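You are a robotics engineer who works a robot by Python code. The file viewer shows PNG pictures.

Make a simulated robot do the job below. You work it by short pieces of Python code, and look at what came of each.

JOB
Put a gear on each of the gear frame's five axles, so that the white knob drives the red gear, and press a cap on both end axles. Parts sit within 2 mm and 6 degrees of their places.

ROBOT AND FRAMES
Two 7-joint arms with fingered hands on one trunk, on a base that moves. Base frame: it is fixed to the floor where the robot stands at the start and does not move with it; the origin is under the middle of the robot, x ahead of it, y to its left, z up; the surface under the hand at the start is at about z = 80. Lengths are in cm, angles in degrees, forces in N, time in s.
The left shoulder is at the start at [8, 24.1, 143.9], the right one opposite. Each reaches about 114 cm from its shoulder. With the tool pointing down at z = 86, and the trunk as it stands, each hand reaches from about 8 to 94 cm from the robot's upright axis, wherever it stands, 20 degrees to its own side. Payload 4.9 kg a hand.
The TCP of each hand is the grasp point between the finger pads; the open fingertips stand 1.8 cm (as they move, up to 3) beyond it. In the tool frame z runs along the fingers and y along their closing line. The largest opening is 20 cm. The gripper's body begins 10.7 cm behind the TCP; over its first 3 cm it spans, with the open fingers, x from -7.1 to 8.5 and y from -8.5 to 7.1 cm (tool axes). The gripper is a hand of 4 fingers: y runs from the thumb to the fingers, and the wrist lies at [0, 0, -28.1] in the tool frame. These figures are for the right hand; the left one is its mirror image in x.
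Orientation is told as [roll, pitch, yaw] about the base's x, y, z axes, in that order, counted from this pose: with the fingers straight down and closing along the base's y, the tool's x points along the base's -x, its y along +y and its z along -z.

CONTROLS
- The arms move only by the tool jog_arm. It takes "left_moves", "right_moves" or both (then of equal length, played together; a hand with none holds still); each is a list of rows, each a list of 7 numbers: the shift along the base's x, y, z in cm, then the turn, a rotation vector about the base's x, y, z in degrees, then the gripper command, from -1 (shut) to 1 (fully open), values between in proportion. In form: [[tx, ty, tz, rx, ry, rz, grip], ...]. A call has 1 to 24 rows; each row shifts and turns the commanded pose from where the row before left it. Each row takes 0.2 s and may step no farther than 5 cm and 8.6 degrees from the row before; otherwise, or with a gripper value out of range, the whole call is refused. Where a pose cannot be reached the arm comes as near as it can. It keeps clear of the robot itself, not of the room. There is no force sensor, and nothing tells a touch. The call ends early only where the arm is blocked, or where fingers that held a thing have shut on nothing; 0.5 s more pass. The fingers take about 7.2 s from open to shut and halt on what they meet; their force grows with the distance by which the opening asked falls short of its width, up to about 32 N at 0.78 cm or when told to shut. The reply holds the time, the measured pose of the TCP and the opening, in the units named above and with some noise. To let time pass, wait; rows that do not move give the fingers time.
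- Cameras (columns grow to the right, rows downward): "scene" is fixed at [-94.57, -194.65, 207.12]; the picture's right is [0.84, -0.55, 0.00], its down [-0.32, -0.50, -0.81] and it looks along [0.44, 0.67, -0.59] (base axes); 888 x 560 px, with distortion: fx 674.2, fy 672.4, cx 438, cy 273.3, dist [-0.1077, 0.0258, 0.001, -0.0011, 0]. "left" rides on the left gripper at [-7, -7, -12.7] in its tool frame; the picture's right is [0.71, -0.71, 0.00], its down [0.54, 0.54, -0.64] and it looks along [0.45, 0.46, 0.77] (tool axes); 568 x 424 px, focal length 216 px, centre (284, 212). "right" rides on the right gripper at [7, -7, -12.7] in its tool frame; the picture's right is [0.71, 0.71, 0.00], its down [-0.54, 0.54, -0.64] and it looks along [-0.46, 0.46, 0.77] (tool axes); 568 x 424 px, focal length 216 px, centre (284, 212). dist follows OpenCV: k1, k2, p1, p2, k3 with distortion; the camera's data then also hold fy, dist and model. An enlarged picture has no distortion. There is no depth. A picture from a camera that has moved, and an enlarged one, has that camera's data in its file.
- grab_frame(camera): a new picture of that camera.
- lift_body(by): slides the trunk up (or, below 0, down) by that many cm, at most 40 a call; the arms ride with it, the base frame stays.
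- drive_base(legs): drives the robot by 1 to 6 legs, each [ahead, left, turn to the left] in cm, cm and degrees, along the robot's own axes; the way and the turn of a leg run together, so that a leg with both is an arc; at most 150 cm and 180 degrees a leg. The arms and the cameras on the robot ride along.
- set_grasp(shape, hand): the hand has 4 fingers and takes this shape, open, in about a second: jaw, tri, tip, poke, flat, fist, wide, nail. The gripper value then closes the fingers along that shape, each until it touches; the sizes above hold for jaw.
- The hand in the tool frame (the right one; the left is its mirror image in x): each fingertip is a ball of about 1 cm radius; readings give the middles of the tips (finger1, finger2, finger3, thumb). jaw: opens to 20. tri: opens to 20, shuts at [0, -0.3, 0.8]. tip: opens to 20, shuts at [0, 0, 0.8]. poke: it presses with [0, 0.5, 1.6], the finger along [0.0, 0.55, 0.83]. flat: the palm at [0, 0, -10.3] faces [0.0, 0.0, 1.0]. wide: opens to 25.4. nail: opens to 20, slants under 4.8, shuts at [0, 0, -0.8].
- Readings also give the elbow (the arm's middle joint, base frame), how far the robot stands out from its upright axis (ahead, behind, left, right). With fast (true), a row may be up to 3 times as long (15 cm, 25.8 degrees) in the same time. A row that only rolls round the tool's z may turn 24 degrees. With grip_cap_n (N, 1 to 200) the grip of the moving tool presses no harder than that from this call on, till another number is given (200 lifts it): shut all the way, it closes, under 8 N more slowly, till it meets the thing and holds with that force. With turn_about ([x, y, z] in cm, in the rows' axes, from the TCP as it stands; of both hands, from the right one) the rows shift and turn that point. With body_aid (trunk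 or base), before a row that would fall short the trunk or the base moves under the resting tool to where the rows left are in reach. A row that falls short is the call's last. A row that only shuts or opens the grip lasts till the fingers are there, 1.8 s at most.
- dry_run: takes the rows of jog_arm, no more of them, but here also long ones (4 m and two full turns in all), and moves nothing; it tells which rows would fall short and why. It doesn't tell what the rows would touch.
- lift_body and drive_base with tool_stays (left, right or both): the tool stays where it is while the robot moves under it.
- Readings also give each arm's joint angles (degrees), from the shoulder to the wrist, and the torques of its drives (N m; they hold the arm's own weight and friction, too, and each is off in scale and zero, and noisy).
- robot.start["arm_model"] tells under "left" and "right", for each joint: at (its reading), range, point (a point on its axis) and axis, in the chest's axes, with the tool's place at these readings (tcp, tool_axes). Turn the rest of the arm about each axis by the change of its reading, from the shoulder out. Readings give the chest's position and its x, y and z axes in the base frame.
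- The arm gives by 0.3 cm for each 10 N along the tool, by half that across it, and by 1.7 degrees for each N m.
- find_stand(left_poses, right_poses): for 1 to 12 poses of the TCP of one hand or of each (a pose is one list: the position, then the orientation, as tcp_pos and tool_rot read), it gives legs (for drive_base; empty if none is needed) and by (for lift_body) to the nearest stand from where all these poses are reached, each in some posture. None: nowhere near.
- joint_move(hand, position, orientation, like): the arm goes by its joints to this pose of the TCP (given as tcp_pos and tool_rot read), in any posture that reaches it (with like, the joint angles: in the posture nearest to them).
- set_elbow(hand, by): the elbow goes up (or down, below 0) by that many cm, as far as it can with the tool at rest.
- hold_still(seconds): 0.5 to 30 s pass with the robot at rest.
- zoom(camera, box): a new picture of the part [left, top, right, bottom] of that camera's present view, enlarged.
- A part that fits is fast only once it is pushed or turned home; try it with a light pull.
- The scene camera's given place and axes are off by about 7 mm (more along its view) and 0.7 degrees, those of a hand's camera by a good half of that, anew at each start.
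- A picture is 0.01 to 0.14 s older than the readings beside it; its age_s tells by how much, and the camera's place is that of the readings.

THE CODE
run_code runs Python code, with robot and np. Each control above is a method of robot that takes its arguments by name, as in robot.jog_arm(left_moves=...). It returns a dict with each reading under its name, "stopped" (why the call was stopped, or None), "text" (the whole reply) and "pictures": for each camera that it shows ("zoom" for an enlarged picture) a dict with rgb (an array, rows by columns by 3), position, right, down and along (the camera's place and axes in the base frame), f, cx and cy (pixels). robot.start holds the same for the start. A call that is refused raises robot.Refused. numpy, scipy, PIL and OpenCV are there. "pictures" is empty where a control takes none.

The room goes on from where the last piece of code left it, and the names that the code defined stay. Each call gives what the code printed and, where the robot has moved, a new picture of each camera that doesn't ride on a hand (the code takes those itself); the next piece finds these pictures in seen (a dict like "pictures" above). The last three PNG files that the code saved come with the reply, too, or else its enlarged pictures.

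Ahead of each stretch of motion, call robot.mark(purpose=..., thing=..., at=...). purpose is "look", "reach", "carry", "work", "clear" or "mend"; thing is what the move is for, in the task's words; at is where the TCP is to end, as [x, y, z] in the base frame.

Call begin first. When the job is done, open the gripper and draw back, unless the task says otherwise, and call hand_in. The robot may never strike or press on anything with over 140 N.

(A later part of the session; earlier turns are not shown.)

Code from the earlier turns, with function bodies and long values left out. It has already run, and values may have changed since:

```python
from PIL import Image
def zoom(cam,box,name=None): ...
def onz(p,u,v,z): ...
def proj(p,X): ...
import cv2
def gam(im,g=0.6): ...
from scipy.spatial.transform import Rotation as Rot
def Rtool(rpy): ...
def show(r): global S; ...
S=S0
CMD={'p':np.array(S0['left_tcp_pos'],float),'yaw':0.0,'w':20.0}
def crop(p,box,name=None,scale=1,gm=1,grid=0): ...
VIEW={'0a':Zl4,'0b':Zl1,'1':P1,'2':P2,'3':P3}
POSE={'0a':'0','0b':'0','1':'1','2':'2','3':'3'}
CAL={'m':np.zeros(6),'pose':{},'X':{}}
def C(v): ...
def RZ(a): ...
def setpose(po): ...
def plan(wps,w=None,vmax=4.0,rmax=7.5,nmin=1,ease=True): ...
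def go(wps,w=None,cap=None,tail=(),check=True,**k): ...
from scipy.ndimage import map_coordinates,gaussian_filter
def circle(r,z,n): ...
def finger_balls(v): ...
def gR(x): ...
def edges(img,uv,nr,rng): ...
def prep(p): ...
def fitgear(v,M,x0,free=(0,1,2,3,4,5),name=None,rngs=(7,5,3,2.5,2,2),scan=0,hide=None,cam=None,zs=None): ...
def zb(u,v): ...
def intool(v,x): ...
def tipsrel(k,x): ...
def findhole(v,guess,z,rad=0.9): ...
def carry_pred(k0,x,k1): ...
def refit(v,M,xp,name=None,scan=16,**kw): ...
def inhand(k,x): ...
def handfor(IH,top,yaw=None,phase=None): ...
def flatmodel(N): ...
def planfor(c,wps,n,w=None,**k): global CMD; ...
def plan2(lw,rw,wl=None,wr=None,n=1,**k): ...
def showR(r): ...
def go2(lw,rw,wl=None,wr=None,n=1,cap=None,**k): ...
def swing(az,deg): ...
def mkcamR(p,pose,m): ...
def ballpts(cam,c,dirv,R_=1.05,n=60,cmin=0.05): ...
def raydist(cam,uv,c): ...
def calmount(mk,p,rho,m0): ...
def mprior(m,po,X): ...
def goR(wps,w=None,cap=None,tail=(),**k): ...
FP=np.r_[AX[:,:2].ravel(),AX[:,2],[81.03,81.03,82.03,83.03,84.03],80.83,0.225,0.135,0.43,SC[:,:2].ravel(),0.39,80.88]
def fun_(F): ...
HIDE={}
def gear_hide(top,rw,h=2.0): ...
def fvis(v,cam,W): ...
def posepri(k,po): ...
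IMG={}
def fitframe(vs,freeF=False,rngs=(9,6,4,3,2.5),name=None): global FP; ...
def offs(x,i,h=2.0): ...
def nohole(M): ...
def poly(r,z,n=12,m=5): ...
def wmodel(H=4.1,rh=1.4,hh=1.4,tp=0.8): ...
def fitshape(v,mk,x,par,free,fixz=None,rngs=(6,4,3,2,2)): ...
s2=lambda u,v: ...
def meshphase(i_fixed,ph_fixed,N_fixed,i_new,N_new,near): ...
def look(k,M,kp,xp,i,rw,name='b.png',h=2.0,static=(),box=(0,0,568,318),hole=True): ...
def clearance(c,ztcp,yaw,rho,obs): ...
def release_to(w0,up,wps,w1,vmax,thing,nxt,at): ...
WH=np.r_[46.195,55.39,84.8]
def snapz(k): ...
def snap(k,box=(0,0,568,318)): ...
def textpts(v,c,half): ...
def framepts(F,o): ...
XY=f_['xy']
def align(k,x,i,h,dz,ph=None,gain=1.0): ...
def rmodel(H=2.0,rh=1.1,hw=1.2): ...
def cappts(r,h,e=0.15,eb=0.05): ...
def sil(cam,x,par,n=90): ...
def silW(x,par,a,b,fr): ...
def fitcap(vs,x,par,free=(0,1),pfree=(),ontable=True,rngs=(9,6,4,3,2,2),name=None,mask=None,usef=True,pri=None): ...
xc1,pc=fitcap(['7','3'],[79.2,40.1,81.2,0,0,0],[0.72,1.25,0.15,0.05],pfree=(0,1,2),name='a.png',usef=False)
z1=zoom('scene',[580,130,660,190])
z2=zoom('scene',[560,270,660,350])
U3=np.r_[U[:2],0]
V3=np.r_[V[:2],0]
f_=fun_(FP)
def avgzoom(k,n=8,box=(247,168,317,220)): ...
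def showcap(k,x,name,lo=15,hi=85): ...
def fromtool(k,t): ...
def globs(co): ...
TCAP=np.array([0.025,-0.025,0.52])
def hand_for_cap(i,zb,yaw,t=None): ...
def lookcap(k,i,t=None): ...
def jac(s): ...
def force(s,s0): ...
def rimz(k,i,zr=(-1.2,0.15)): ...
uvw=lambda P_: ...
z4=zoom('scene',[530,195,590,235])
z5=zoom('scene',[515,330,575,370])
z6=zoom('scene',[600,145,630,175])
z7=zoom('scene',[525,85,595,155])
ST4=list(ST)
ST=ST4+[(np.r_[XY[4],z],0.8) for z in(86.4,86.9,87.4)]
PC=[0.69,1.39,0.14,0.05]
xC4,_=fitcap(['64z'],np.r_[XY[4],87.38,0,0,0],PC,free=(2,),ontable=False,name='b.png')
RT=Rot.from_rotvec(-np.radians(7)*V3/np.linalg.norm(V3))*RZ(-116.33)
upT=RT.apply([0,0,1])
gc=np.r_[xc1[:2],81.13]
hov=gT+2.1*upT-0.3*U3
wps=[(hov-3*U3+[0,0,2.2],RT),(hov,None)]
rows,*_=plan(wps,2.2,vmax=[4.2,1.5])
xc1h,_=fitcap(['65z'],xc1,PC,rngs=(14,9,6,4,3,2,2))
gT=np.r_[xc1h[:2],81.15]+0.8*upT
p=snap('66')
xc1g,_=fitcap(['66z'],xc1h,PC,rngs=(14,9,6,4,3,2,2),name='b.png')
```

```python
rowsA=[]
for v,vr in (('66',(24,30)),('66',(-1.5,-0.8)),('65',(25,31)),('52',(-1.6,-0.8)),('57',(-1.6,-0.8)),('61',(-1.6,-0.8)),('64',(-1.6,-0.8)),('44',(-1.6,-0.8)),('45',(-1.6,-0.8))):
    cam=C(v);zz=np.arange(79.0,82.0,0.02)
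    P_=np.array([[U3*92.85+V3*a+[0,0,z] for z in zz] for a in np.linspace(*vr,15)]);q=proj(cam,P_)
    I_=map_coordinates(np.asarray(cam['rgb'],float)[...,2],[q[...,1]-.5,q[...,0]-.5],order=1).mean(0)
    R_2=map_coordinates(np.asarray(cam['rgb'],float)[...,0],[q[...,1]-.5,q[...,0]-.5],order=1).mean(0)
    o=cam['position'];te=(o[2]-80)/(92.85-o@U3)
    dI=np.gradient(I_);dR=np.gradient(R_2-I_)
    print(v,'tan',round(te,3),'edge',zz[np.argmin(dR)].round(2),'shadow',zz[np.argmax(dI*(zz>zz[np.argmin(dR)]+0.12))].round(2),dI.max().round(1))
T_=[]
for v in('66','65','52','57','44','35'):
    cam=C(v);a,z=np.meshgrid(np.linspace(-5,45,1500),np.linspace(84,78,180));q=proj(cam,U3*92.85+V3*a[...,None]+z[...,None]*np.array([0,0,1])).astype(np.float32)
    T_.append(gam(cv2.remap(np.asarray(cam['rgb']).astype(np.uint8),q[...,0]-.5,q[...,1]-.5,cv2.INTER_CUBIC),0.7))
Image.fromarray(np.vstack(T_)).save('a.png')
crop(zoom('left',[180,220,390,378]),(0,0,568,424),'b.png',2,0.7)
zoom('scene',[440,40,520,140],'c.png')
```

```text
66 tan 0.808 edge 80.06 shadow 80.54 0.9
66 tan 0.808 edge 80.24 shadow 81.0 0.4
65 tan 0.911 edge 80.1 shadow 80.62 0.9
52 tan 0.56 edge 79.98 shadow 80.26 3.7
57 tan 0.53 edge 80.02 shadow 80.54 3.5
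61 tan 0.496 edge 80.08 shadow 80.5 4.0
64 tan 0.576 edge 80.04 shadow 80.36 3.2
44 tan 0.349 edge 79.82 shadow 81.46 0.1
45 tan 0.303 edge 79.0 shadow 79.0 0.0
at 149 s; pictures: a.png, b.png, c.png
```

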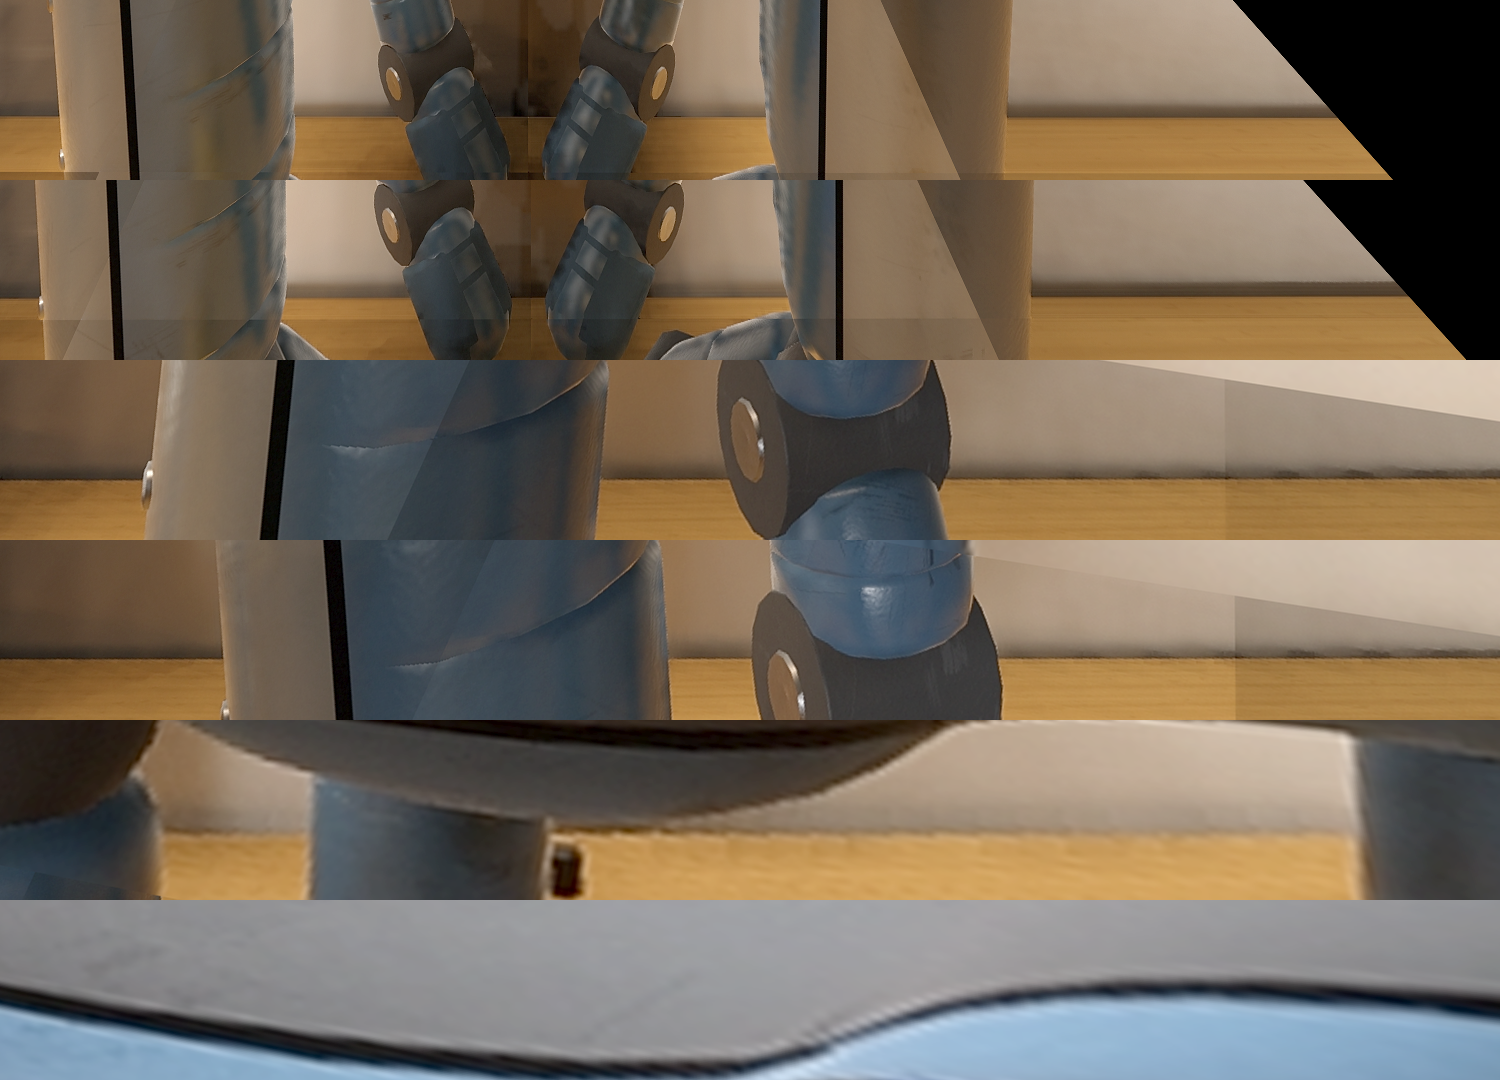

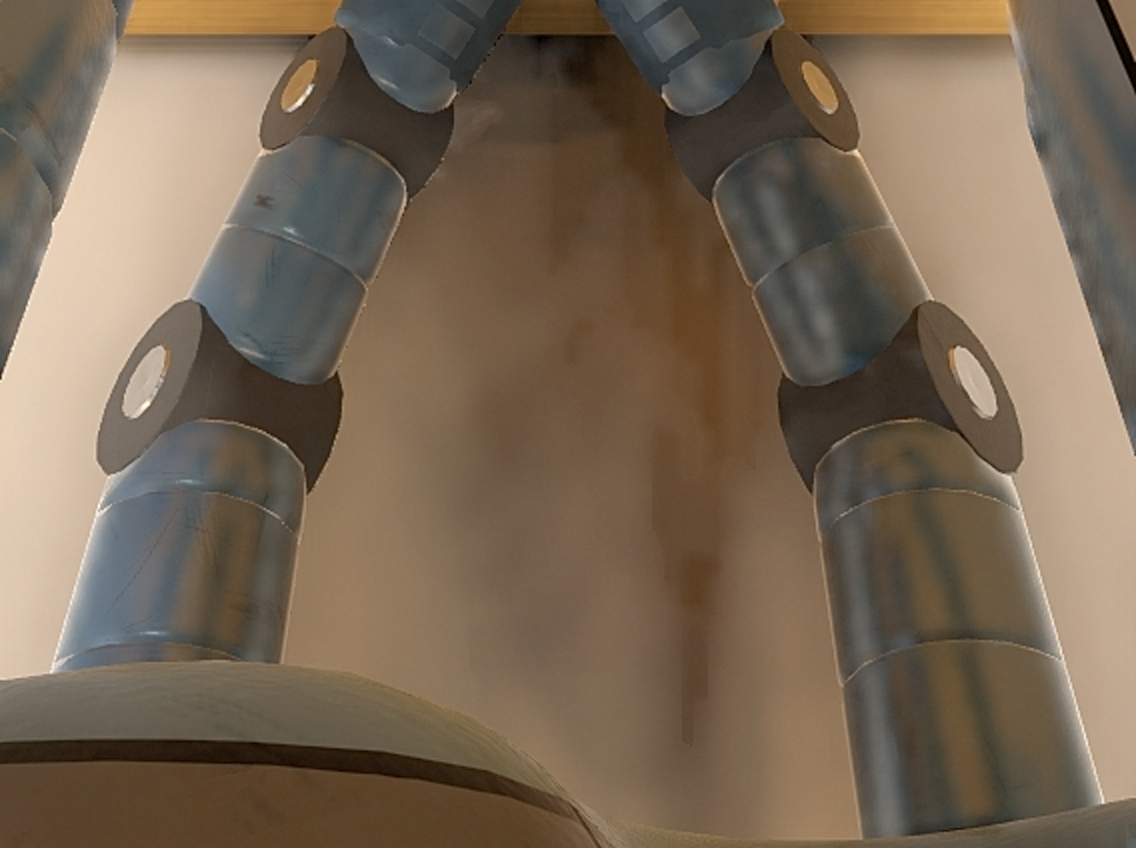

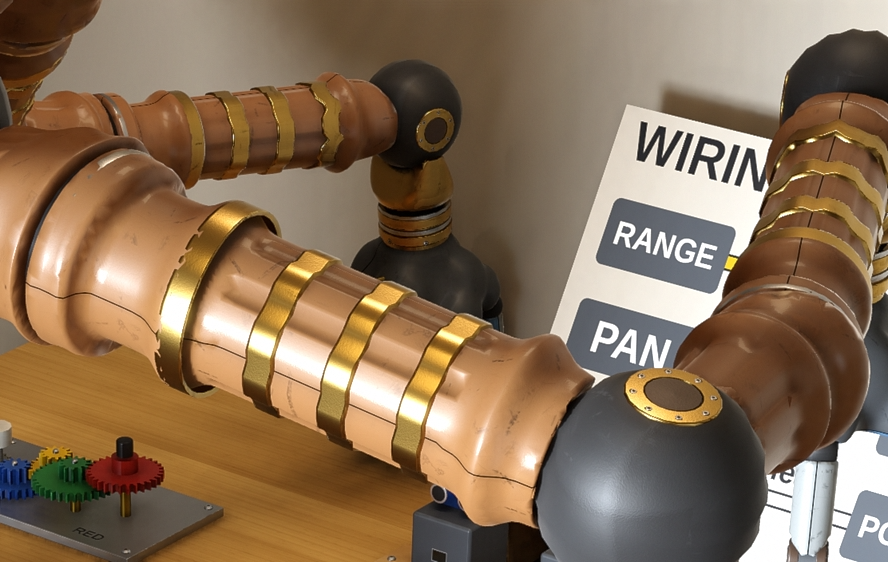

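```python
setpose(CAL['pose']['66']);Vn=V3/np.linalg.norm(V3)
gc=CMD['p']-0.8*CMD['R'].apply([0,0,1]);R2=Rot.from_rotvec(np.radians(2.1)*Vn)*CMD['R']
go([(gc+[0,-0.13,0.0]+0.8*R2.apply([0,0,1]),R2)],2.2,nmin=2);print('F',force(S,VIEW['65']['S']))
snapz('67');avgzoom('67')
xc1g,_=fitcap(['67z'],xc1h,PC,rngs=(14,9,6,4,3,2,2),name='b.png');t67,a67=intool('67',xc1g);print(t67,a67);tipsrel('67',xc1g)
if np.linalg.norm(t67[:2]-0.03)<0.13:
    go([(CMD['p'],None)],0,cap=7);print('F',force(S,VIEW['65']['S']))
    snapz('68');avgzoom('68')
    Image.fromarray(np.vstack([crop(C(v),(0,0,568,424),None,1.6,0.6) for v in('67a','68a')])).save('a.png')
```

```text
t 149.7 stopped None | L [79.04, 39.93, 82.09] [4.9, 4.6, -115.8] w 2.21 
 tips [[-1.98, 0.0, 0.81], [-0.02, 2.01, 0.79], [2.09, 0.01, 0.79], [-0.04, -2.13, 0.82]] 
 q [-55.6, -50.7, 90.3, 84.0, 48.4, -79.9, -21.7] tau [-3.86, -27.53, 7.83, 5.1, -0.48, 1.84, 0.2]
 rows 2 cmd [79.22 39.88 82.09] [   3.85    3.7  -116.05] err [-0.18  0.05 -0.  ]
F [-6.67 -0.61  5.81]
view 67 pose [  79.07   39.99   82.08    5.04    4.72 -115.69]
cap ['67z'] [79.229, 40.026, 81.39, 0.0, 0.0, 0.0] [0.69, 1.39, 0.14, 0.05] sd [0.005, 0.005] n 63 med 0.56
[0.05 0.07 0.7 ] [ 0.08  0.09 -0.99]
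tips r [2.01 1.94 2.04 2.18] z [-0.28  0.08  0.07 -0.32] ang mod30 [2.64 2.05 5.74 6.  ]
t 151.1 stopped None | L [79.11, 39.92, 82.04] [5.0, 4.6, -115.8] w 1.12 
 tips [[-1.33, -0.08, 0.71], [-0.07, 1.26, 0.72], [1.49, -0.02, 0.77], [0.04, -1.57, 0.68]] 
 q [-55.5, -50.6, 90.3, 83.9, 48.4, -79.8, -21.8] tau [-3.66, -28.4, 8.53, 5.46, -0.38, 1.61, 0.18]
 rows 1 cmd [79.22 39.88 82.09] [   3.85    3.7  -116.05] err [-0.11  0.04 -0.05]
F [-5.56 -0.46  3.36]
view 68 pose [  79.1    39.94   81.97    5.09    4.63 -115.77]
at 151 s; pictures: scene, b.png, a.png
```

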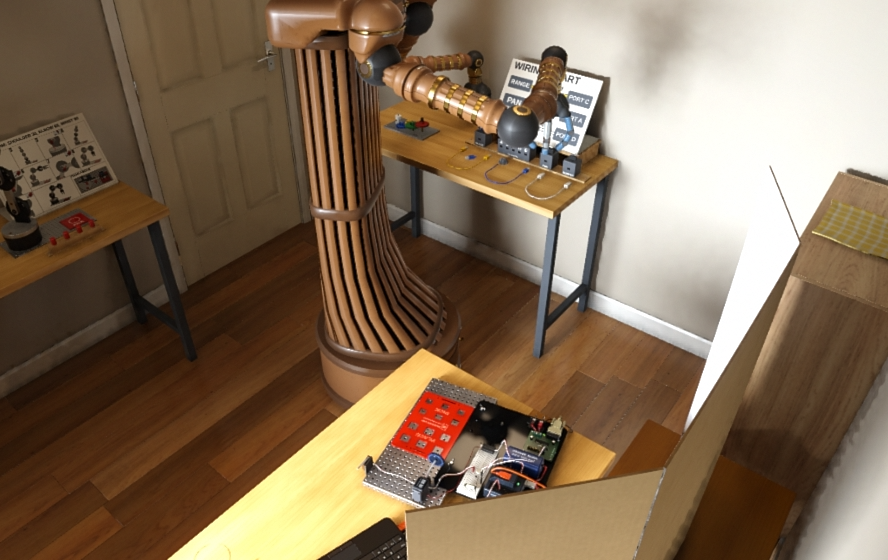

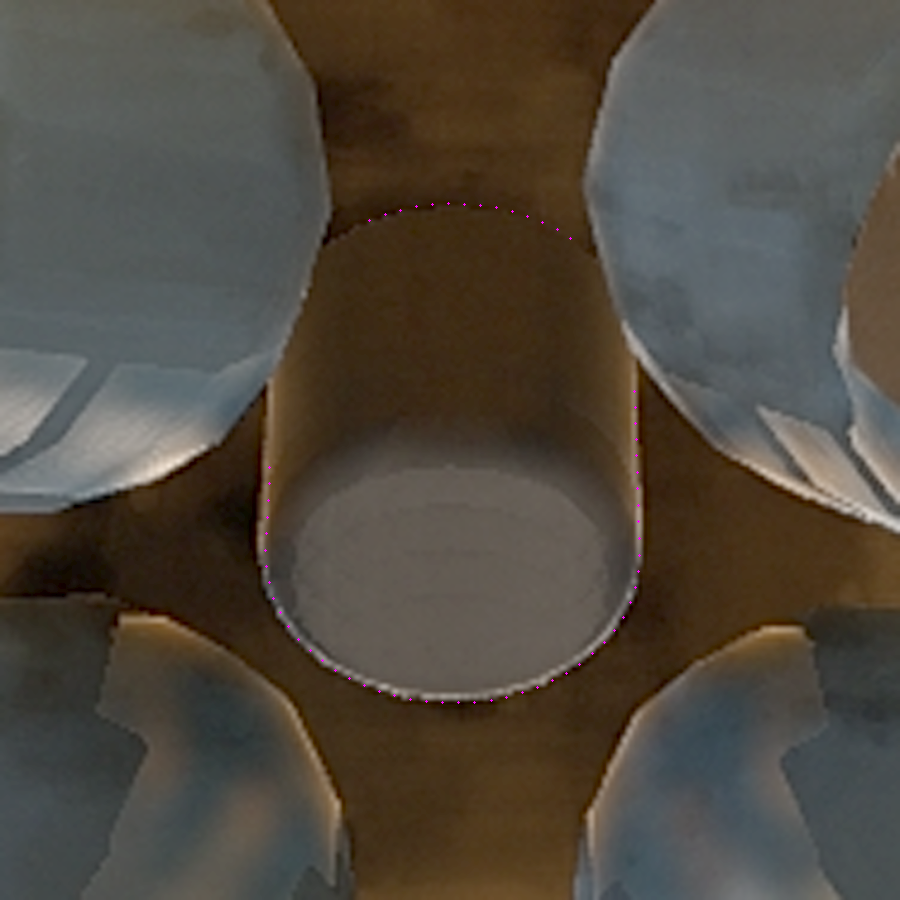

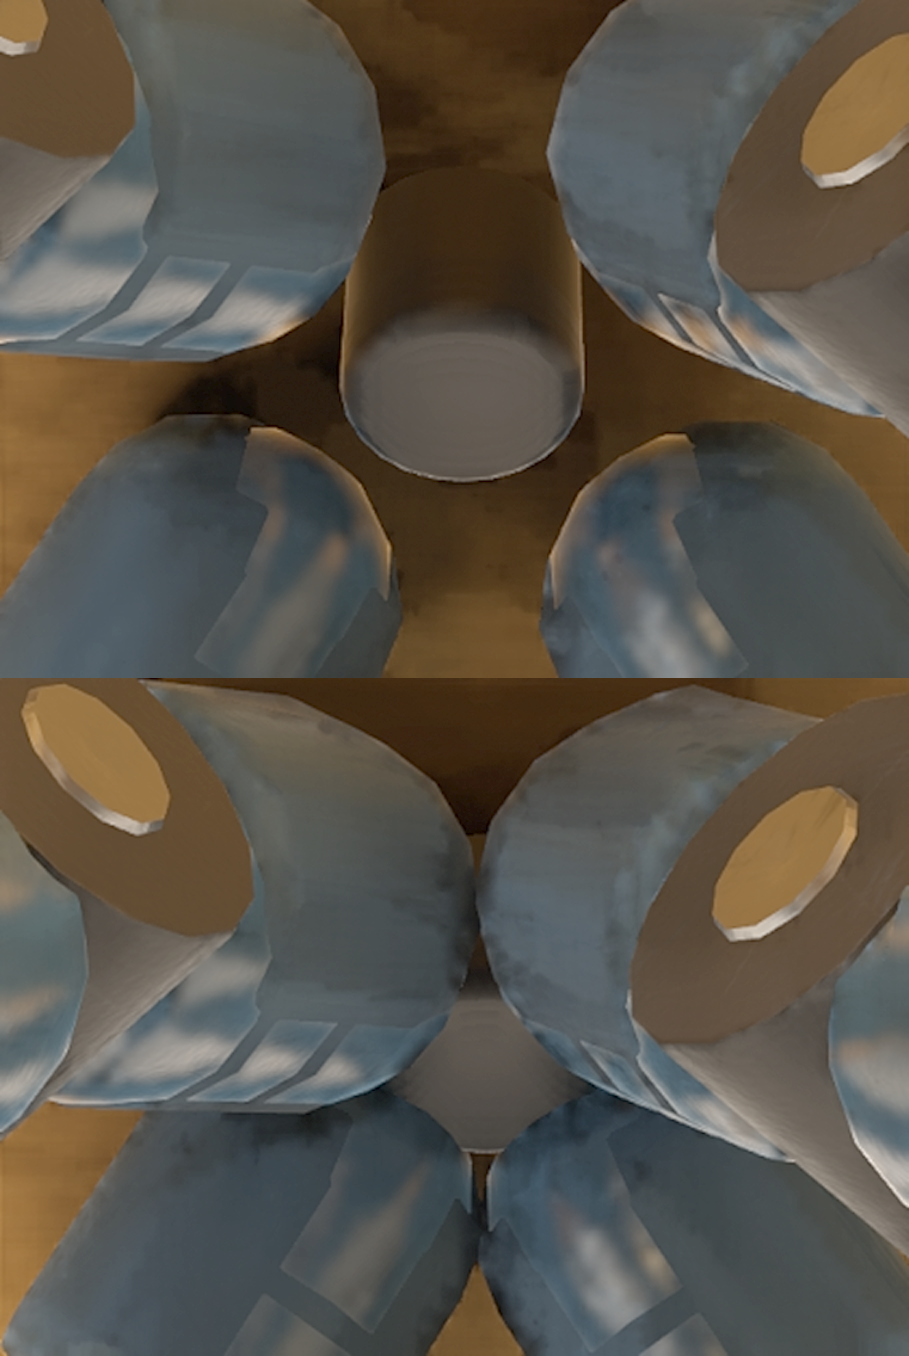

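```python
robot.mark(purpose='carry',thing='cap',at=[float(XY[0][0]),float(XY[0][1]),86.9])
gc=CMD['p']-0.8*CMD['R'].apply([0,0,1]);R3=Rot.from_rotvec(-np.radians(2.1)*Vn)*CMD['R'];p3=gc+0.8*R3.apply([0,0,1])
d0=p3-CMD['p']-0.05*U3+[0,0,0.08]
rows=[[*d0,*(-2.1*Vn),-1],[*(-0.08*U3+[0,0,0.3]),0,0,0,-1],[*(-0.4*U3+[0,0,0.3]),0,0,0,-1],[*(-1.2*U3+[0,0,0.05]),0,0,0,-1],[*(-1.2*U3),0,0,0,-1],[*(-0.6*U3),0,0,0,-1]]
r=robot.jog_arm(left_moves=[[float(a) for a in q] for q in rows]);show(r);print('F',force(S,VIEW['65']['S']))
snapz('69');avgzoom('69')
Image.fromarray(np.hstack([crop(C(v),(200,70,400,350),None,3.6,0.55) for v in('68a','69a')])).save('a.png')
```

```text
t 152.6 stopped None | L [75.88, 38.61, 82.69] [5.3, 5.2, -115.9] w 1.13 
 tips [[-1.33, -0.08, 0.71], [-0.07, 1.26, 0.72], [1.49, -0.02, 0.77], [0.04, -1.57, 0.68]] 
 q [-49.4, -49.6, 86.8, 91.6, 46.4, -81.7, -19.9] tau [-1.07, -26.47, 8.88, 5.88, -0.06, 0.12, 0.34]
F [ 0.26  0.74 -0.45]
view 69 pose [  75.87   38.68   82.66    5.29    5.26 -115.89]
at 153 s; pictures: scene, a.png
```

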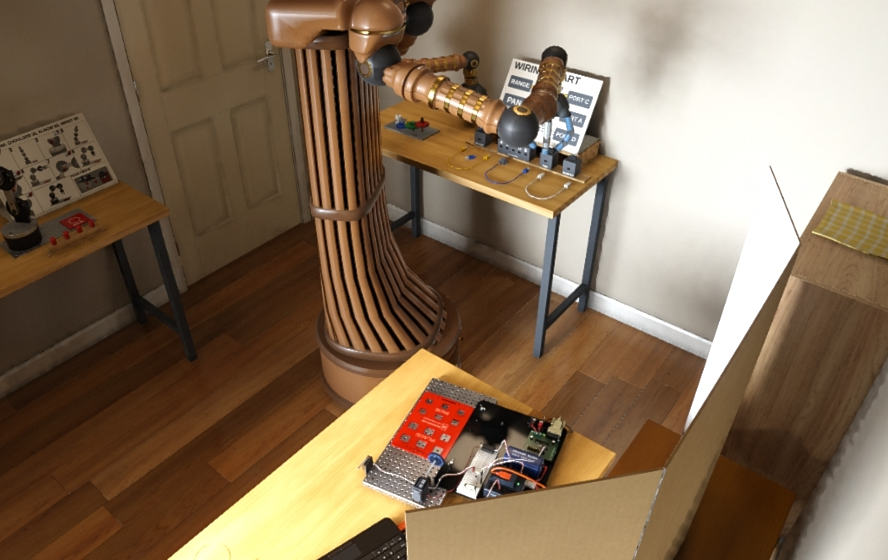

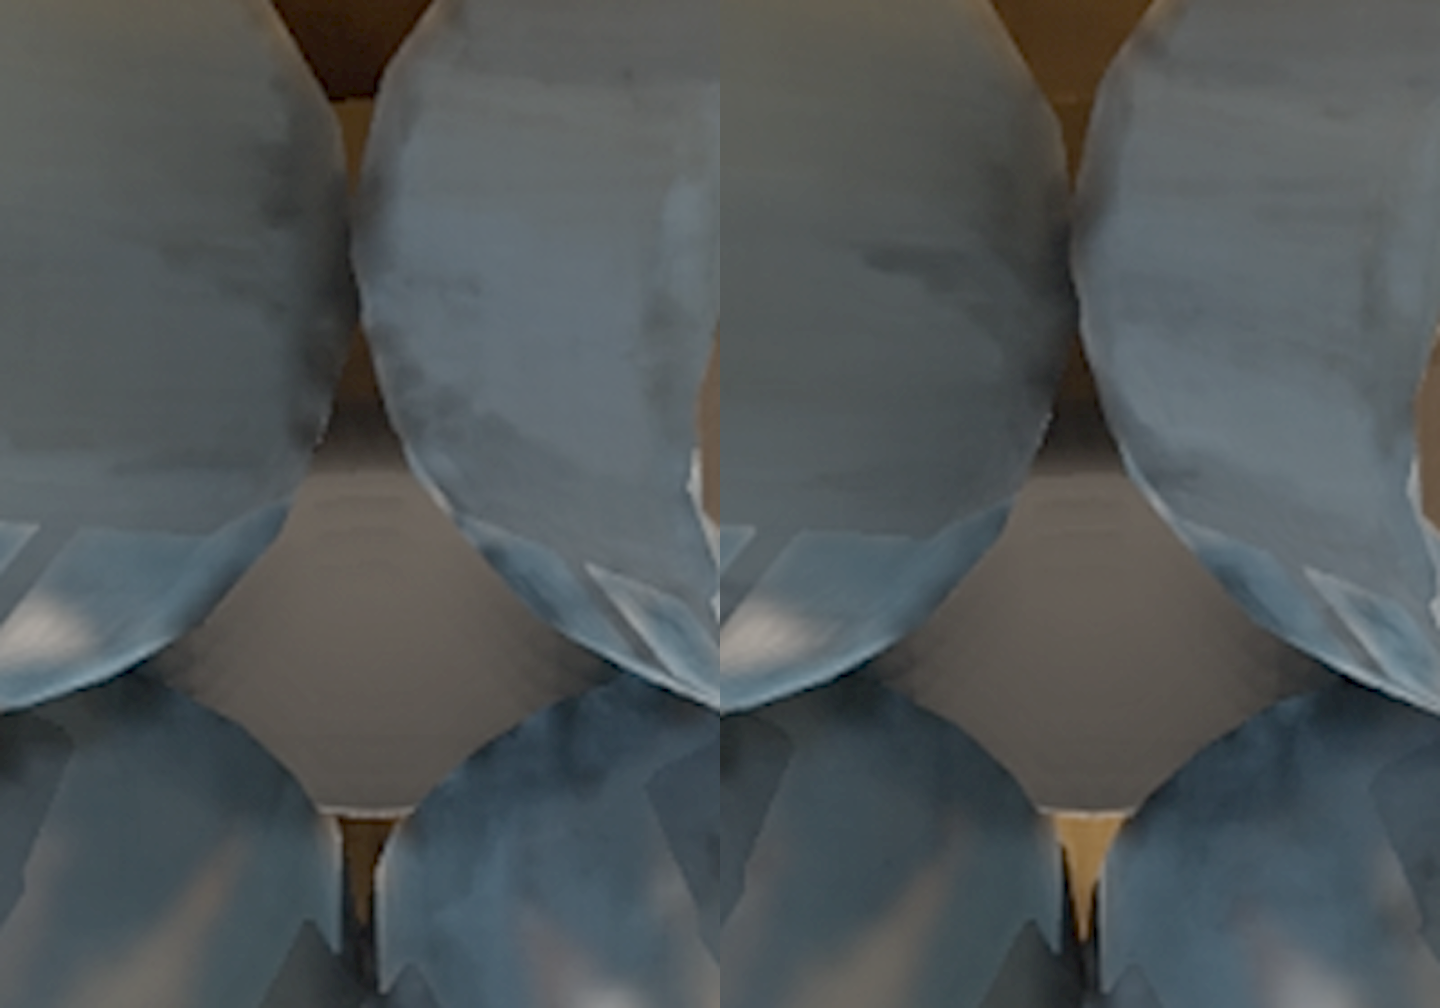

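```python
def edgeline(v,xs,y0,y1,mode,ch=None):
    im=VIEW[v]['rgbf'];im=im.mean(2) if ch is None else im[...,ch];out=[]
    for x_ in xs:
        ys=np.arange(y0,y1,0.1);I_=map_coordinates(im,[ys-.5,np.full_like(ys,x_-.5)],order=3)
        if mode=='up': s_=np.gradient(I_)
        elif mode=='down': s_=-np.gradient(I_)
        else: s_=I_-np.median(I_)
        j=np.argmax(s_);m_=(abs(ys-ys[j])<2)*np.clip(s_-0.5*s_[j],0,None);out.append((m_*ys).sum()/m_.sum())
    return np.array(out)
def rep(v,xs,y0,y1,mode,deg=1,ch=None):
    xs=np.arange(*xs)+.5;ys=edgeline(v,xs,y0,y1,mode,ch);c_=np.polyfit(xs-xs.mean(),ys,deg);print(v,mode,'x',xs.mean(),np.round(c_,4).tolist(),'res',np.std(ys-np.polyval(c_,xs-xs.mean())).round(2),'apex',(xs.mean()-c_[1]/2/c_[0]).round(1) if deg==2 else '')
rep('67a',(262,316),100,111,'up',2);rep('67a',(262,316),292,304,'up',2,2);rep('67a',(272,306),202,212,'up',2,2)
rep('68a',(293,304),94,102,'up');rep('68a',(290,313),290,296,'up',1,2);rep('68a',(290,310),194,205,'up',1,2)
rep('69a',(294,304),94,102,'up');rep('69a',(290,313),290,296,'up',1,2);rep('69a',(290,310),194,205,'up',1,2)
rep('56a',(284,308),307,313,'up',1,2);rep('57a',(284,308),307,313,'up',1,2)
for k,x_ in(('67',xc1g),('56',fromtool('56',TCAP))):
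    cam=C(k+'a')
    for r_,z_,s_ in((0.7,-1.4,-1),(0.605,0,1),(0.605,0,-1)):
        q=proj(cam,gR(x_).apply(circle(r_,z_,720)[0])+x_[:3]);print(k,r_,z_,q[np.argmax(s_*q[:,1])])
for v in('66z','67z','68z','69z'):
    cam=C(v);W=np.array([U3*92.85+V3*a+[0,0,80] for a in np.r_[np.arange(5.5,7.5,.2),np.arange(11.8,13.2,.2),np.arange(17.5,19,.2)]]);uv=proj(cam,W)
    ok=(uv[:,1]<420)&(uv[:,0]>2)&(uv[:,0]<566)
    if ok.sum():
        d,G=edges(prep(cam),uv[ok],np.tile([0,1.],(ok.sum(),1)),6);print(v,np.median([onz(cam,q[0],q[1]+a,80)@U3 for q,a in zip(uv[ok],d)]).round(3))
```

```text
67a up x 289.0 [0.0024, -0.1263, 103.0143] res 1.16 apex 315.5
67a up x 289.0 [-0.0049, 0.0038, 298.5981] res 0.23 apex 289.4
67a up x 289.0 [0.0049, 0.0035, 207.6917] res 0.23 apex 288.6
68a up x 298.5 [-0.0996, 98.0819] res 0.3 apex 
68a up x 301.5 [0.0303, 294.6198] res 0.42 apex 
68a up x 300.0 [-0.0409, 201.0739] res 0.22 apex 
69a up x 299.0 [0.3706, 97.2077] res 1.35 apex 
69a up x 301.5 [0.0425, 295.2444] res 0.36 apex 
69a up x 300.0 [-0.0836, 201.7871] res 0.28 apex 
56a up x 296.0 [-0.0016, 312.2702] res 0.42 apex 
57a up x 296.0 [-0.0145, 312.416] res 0.46 apex 
67 0.7 -1.4 [290.37  99.35]
67 0.605 0 [289.96 302.46]
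67 0.605 0 [289.41 206.59]
56 0.7 -1.4 [294.88 111.45]
56 0.605 0 [295.12 312.61]
56 0.605 0 [294.7  205.43]
66z 92.964
at 153 s; pictures: none, as the robot has not moved
```

```python
def enh(v,box,sc,lo=None,hi=None):
    im=VIEW[v]['rgbf'][box[1]:box[3],box[0]:box[2]];lo=np.percentile(im,1) if lo is None else lo;hi=np.percentile(im,99) if hi is None else hi
    return cv2.resize((np.clip((im-lo)/(hi-lo),0,1)*255).astype(np.uint8),None,fx=sc,fy=sc,interpolation=cv2.INTER_CUBIC)
Image.fromarray(np.vstack([np.hstack([enh(v,(275,y0,325,y0+24),14) for v in('68a','69a')]) for y0 in(86,189,283)])).save('a.png')
Image.fromarray(np.vstack([enh(v,(220,190,385,310),6,10,70) for v in('68a','69a')])).save('b.png')
```

```text
at 153 s; pictures: a.png, b.png
```

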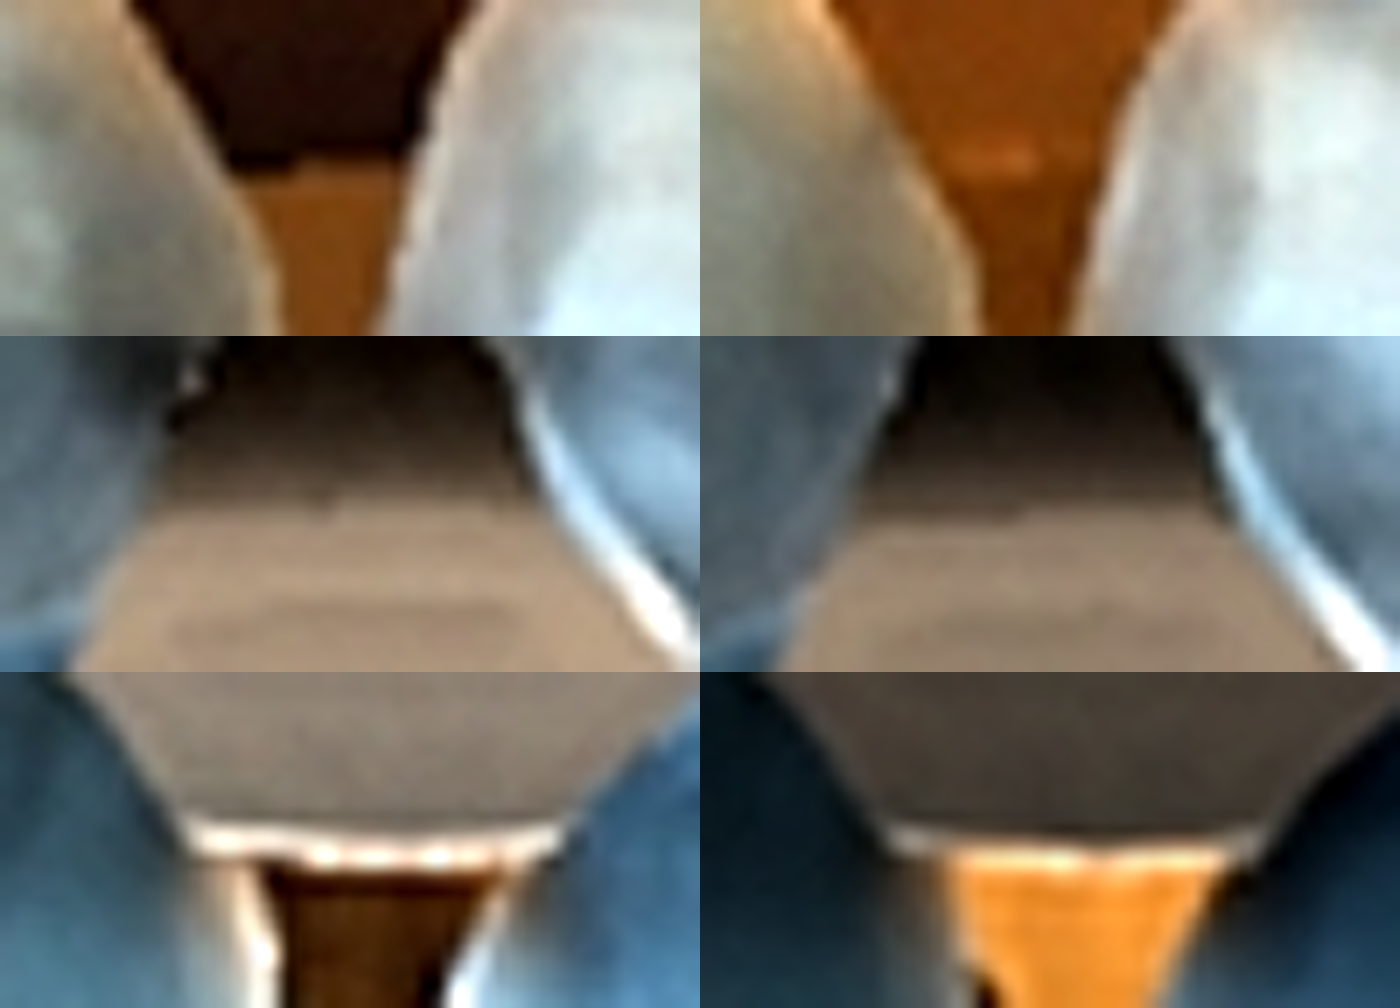

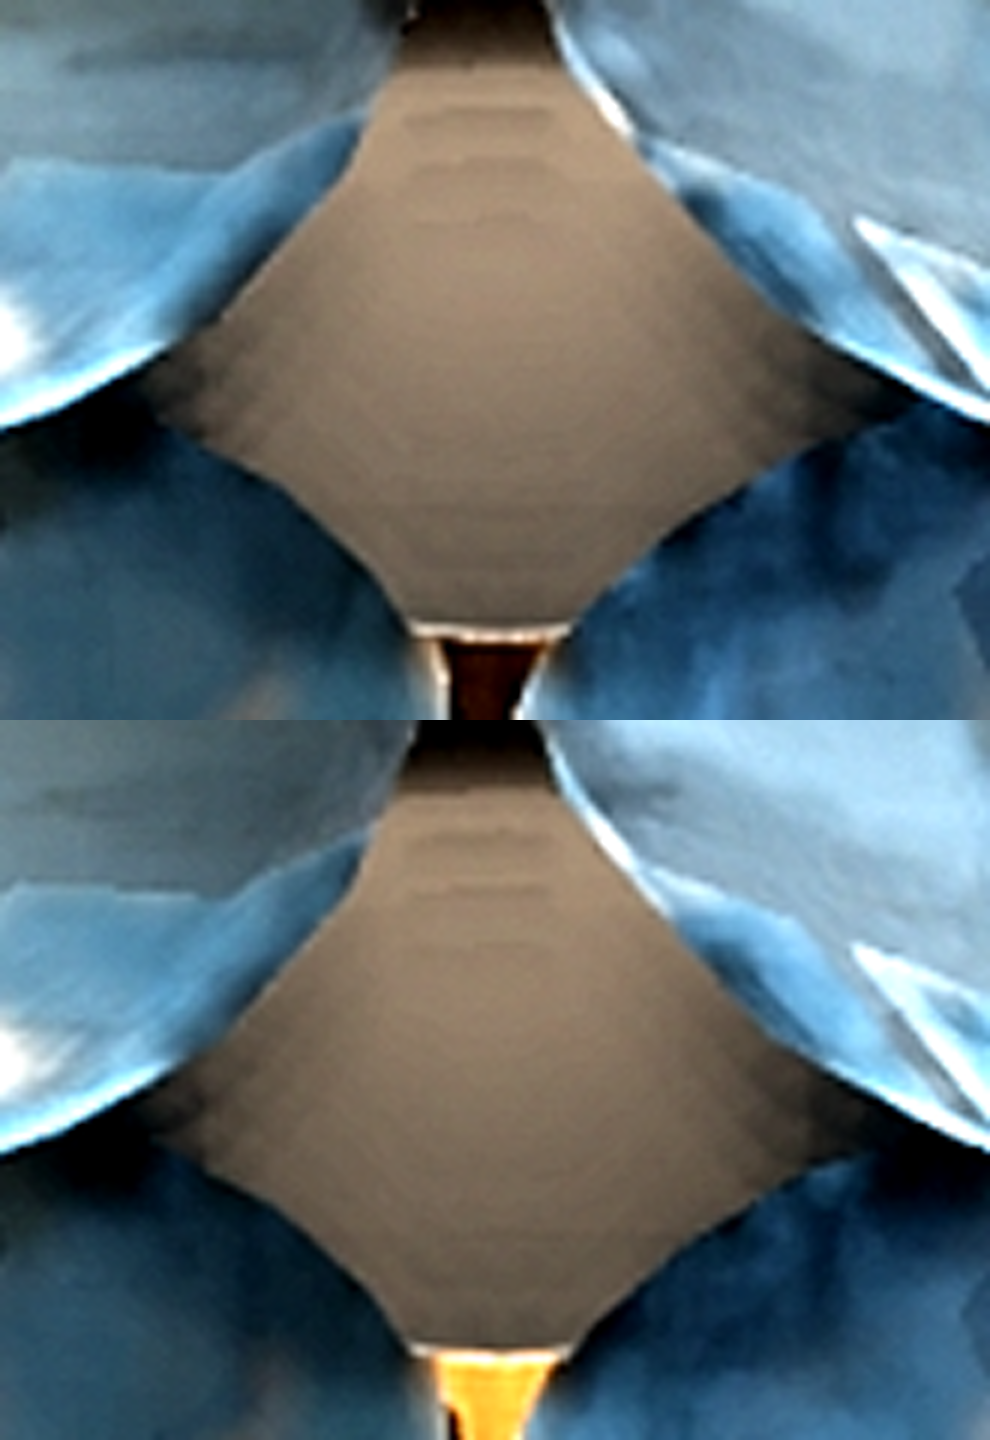

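```python
CAL['pose']['67'][2]=82.0;CAL['pose']['68'][2]=81.96
x67,_=fitcap(['67a'],xc1g,PC,rngs=(12,8,5,3,3))
q=proj(C('67a'),x67[None,:3]-[0,0,0.7])[0]+[14.5,-4.5]
mid=onz(C('68a'),q[0],q[1],80.69);x68=np.r_[mid,-0.8*Vn[:2],0];x68[:3]+=gR(x68).apply([0,0,0.7])
TC1,AC1=intool('68',x68);print(TC1.round(3).tolist(),AC1.round(3).tolist(),'at tips',(TC1+AC1*(0.72-TC1[2])/AC1[2]).round(3).tolist())
def fromtool2(k,t,a):
    po=CAL['pose'][k];R=Rtool(po[3:]);n=R@a;return np.r_[po[:3]+R@t,np.degrees([-n[1],n[0]]),0]
print({k:CAL['pose'][k].round(1).tolist() for k in('23','24','25','26')},WH)
IH=inhand('68',x68)
for yw in(-116,-100,-85):
    ph,Rh=handfor(IH,np.r_[XY[0],f_['tz'][0]+0.5+1.4],yaw=yw);print(yw,ph,Rh.as_euler('xyz',degrees=True))
    # which frame points would be seen from there
    CAL['pose']['tmp']=np.r_[ph,Rh.as_euler('xyz',degrees=True)];POSE['tmp']='tmp';VIEW['tmp']=dict(VIEW['57']);HIDE['tmp']=ST
    cam=C('tmp');W,T_,own=framepts(FP,cam['position']);ok=fvis('tmp',cam,W);print('  seen',ok.sum(),sorted(set(own[ok].tolist())))
    setpose(CAL['pose']['69']);rows,*_=plan([(CMD['p']+[-5,2,3.5],None),(ph+[5,-1,2],Rh),(ph+[0.6,0,1.1],None),(ph,None)],0,vmax=[3.5,4.2,3,1]);print('  ',len(rows),robot.dry_run(left_moves=rows)['text'][:40])
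for D_ in(CAL['pose'],POSE,VIEW,HIDE): D_.pop('tmp')
```

```text
cap ['67a'] [79.141, 39.993, 81.39, 0.0, 0.0, 0.0] [0.69, 1.39, 0.14, 0.05] sd [0.002, 0.002] n 62 med 0.61
[0.016, -0.152, 0.562] [0.071, 0.079, -0.994] at tips [0.005, -0.165, 0.72]
{'23': [54.2, -0.3, 83.9, 0.1, -0.1, -94.8], '24': [46.2, 55.5, 90.0, 0.0, -0.0, -50.7], '25': [46.2, 55.4, 89.2, 0.1, 0.0, -50.7], '26': [46.1, 55.4, 84.9, 0.2, 0.0, -50.7]} [46.2  55.39 84.8 ]
-116 [46.28 55.29 88.21] [   4.52    4.07 -116.  ]
  seen 213 [1, 3, 4, 6, 7, 9, 10]
   12 every row is in reach
left fingertips at
-100 [46.3  55.32 88.21] [   4.52    4.07 -100.  ]
  seen 203 [1, 3, 6, 7, 9, 10]
   12 every row is in reach
left fingertips at
-85 [46.32 55.34 88.21] [  4.52   4.07 -85.  ]
  seen 155 [1, 2, 3, 7, 8, 10]
   12 every row is in reach
left fingertips at
at 153 s; pictures: scene
```

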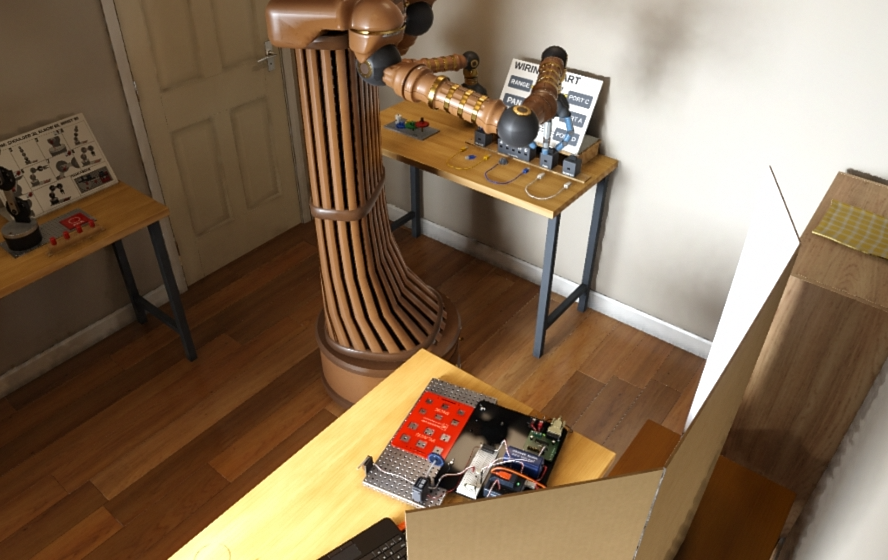

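```python
TC1=TC1+0.04*np.array([0.42,0.42,0.8]);x68=fromtool2('68',TC1,AC1);IH=inhand('68',x68)
ph,Rh=handfor(IH,np.r_[XY[0],f_['tz'][0]+0.55+1.4],yaw=-116)
setpose(CAL['pose']['69'])
go([(CMD['p']+[-5,2.5,3.5],None),(ph+[5,-1.5,2],Rh),(ph+[0.6,0,1.1],None),(ph,None)],0,vmax=[3.2,4.0,3,1])
def lookcap(k,i,t,a):
    for s_ in('','z','a'): IMG.pop(k+s_,None)
    p=snap(k);HIDE[k]=list(ST);fitframe([k],rngs=(10,7,4,3,2),name='a.png');avgzoom(k);x=fromtool2(k,t,a);offs(x,i,1.4);print(' tilt',x[3:5])
    Image.fromarray(np.hstack([crop(C(v),(200,50,400,350),None,3.4,0.55) for v in('69a',k+'a')])).save('b.png');return x
x=lookcap('70',0,TC1,AC1)
crop(C('70z'),(0,0,568,424),'c.png',2,0.8)
```

```text
t 155.4 stopped None | L [46.1, 55.31, 88.51] [4.4, 3.9, -116.2] w 1.19 
 tips [[-1.34, -0.09, 0.84], [-0.07, 1.26, 0.72], [1.56, 0.04, 0.7], [0.04, -1.57, 0.68]] 
 q [-8.2, -51.5, 84.7, 104.3, 52.3, -88.9, -50.3] tau [0.17, -24.48, 8.42, 5.73, -0.14, 0.16, 0.39]
 rows 12 cmd [46.25 55.28 88.29] [   4.52    4.07 -116.  ] err [-0.15  0.03  0.22]
view 70 pose [  46.09   55.37   88.44    4.4     3.94 -116.2 ]
 frame 70 n 213 feat [1, 3, 4, 6, 7, 9, 10] med 0.35 pose [46.155, 55.365, 88.373, 4.381, 3.978, -116.206] sd [0.007, 0.006, 0.011] d_read [ 0.06  0.   -0.08]
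 bottom-axle [-0.102, 0.081] top-axle [-0.098, 0.082] over tip 0.632 over collar 5.334
 tilt [-0.02  0.17]
at 155 s; pictures: scene, a.png, b.png, c.png
```

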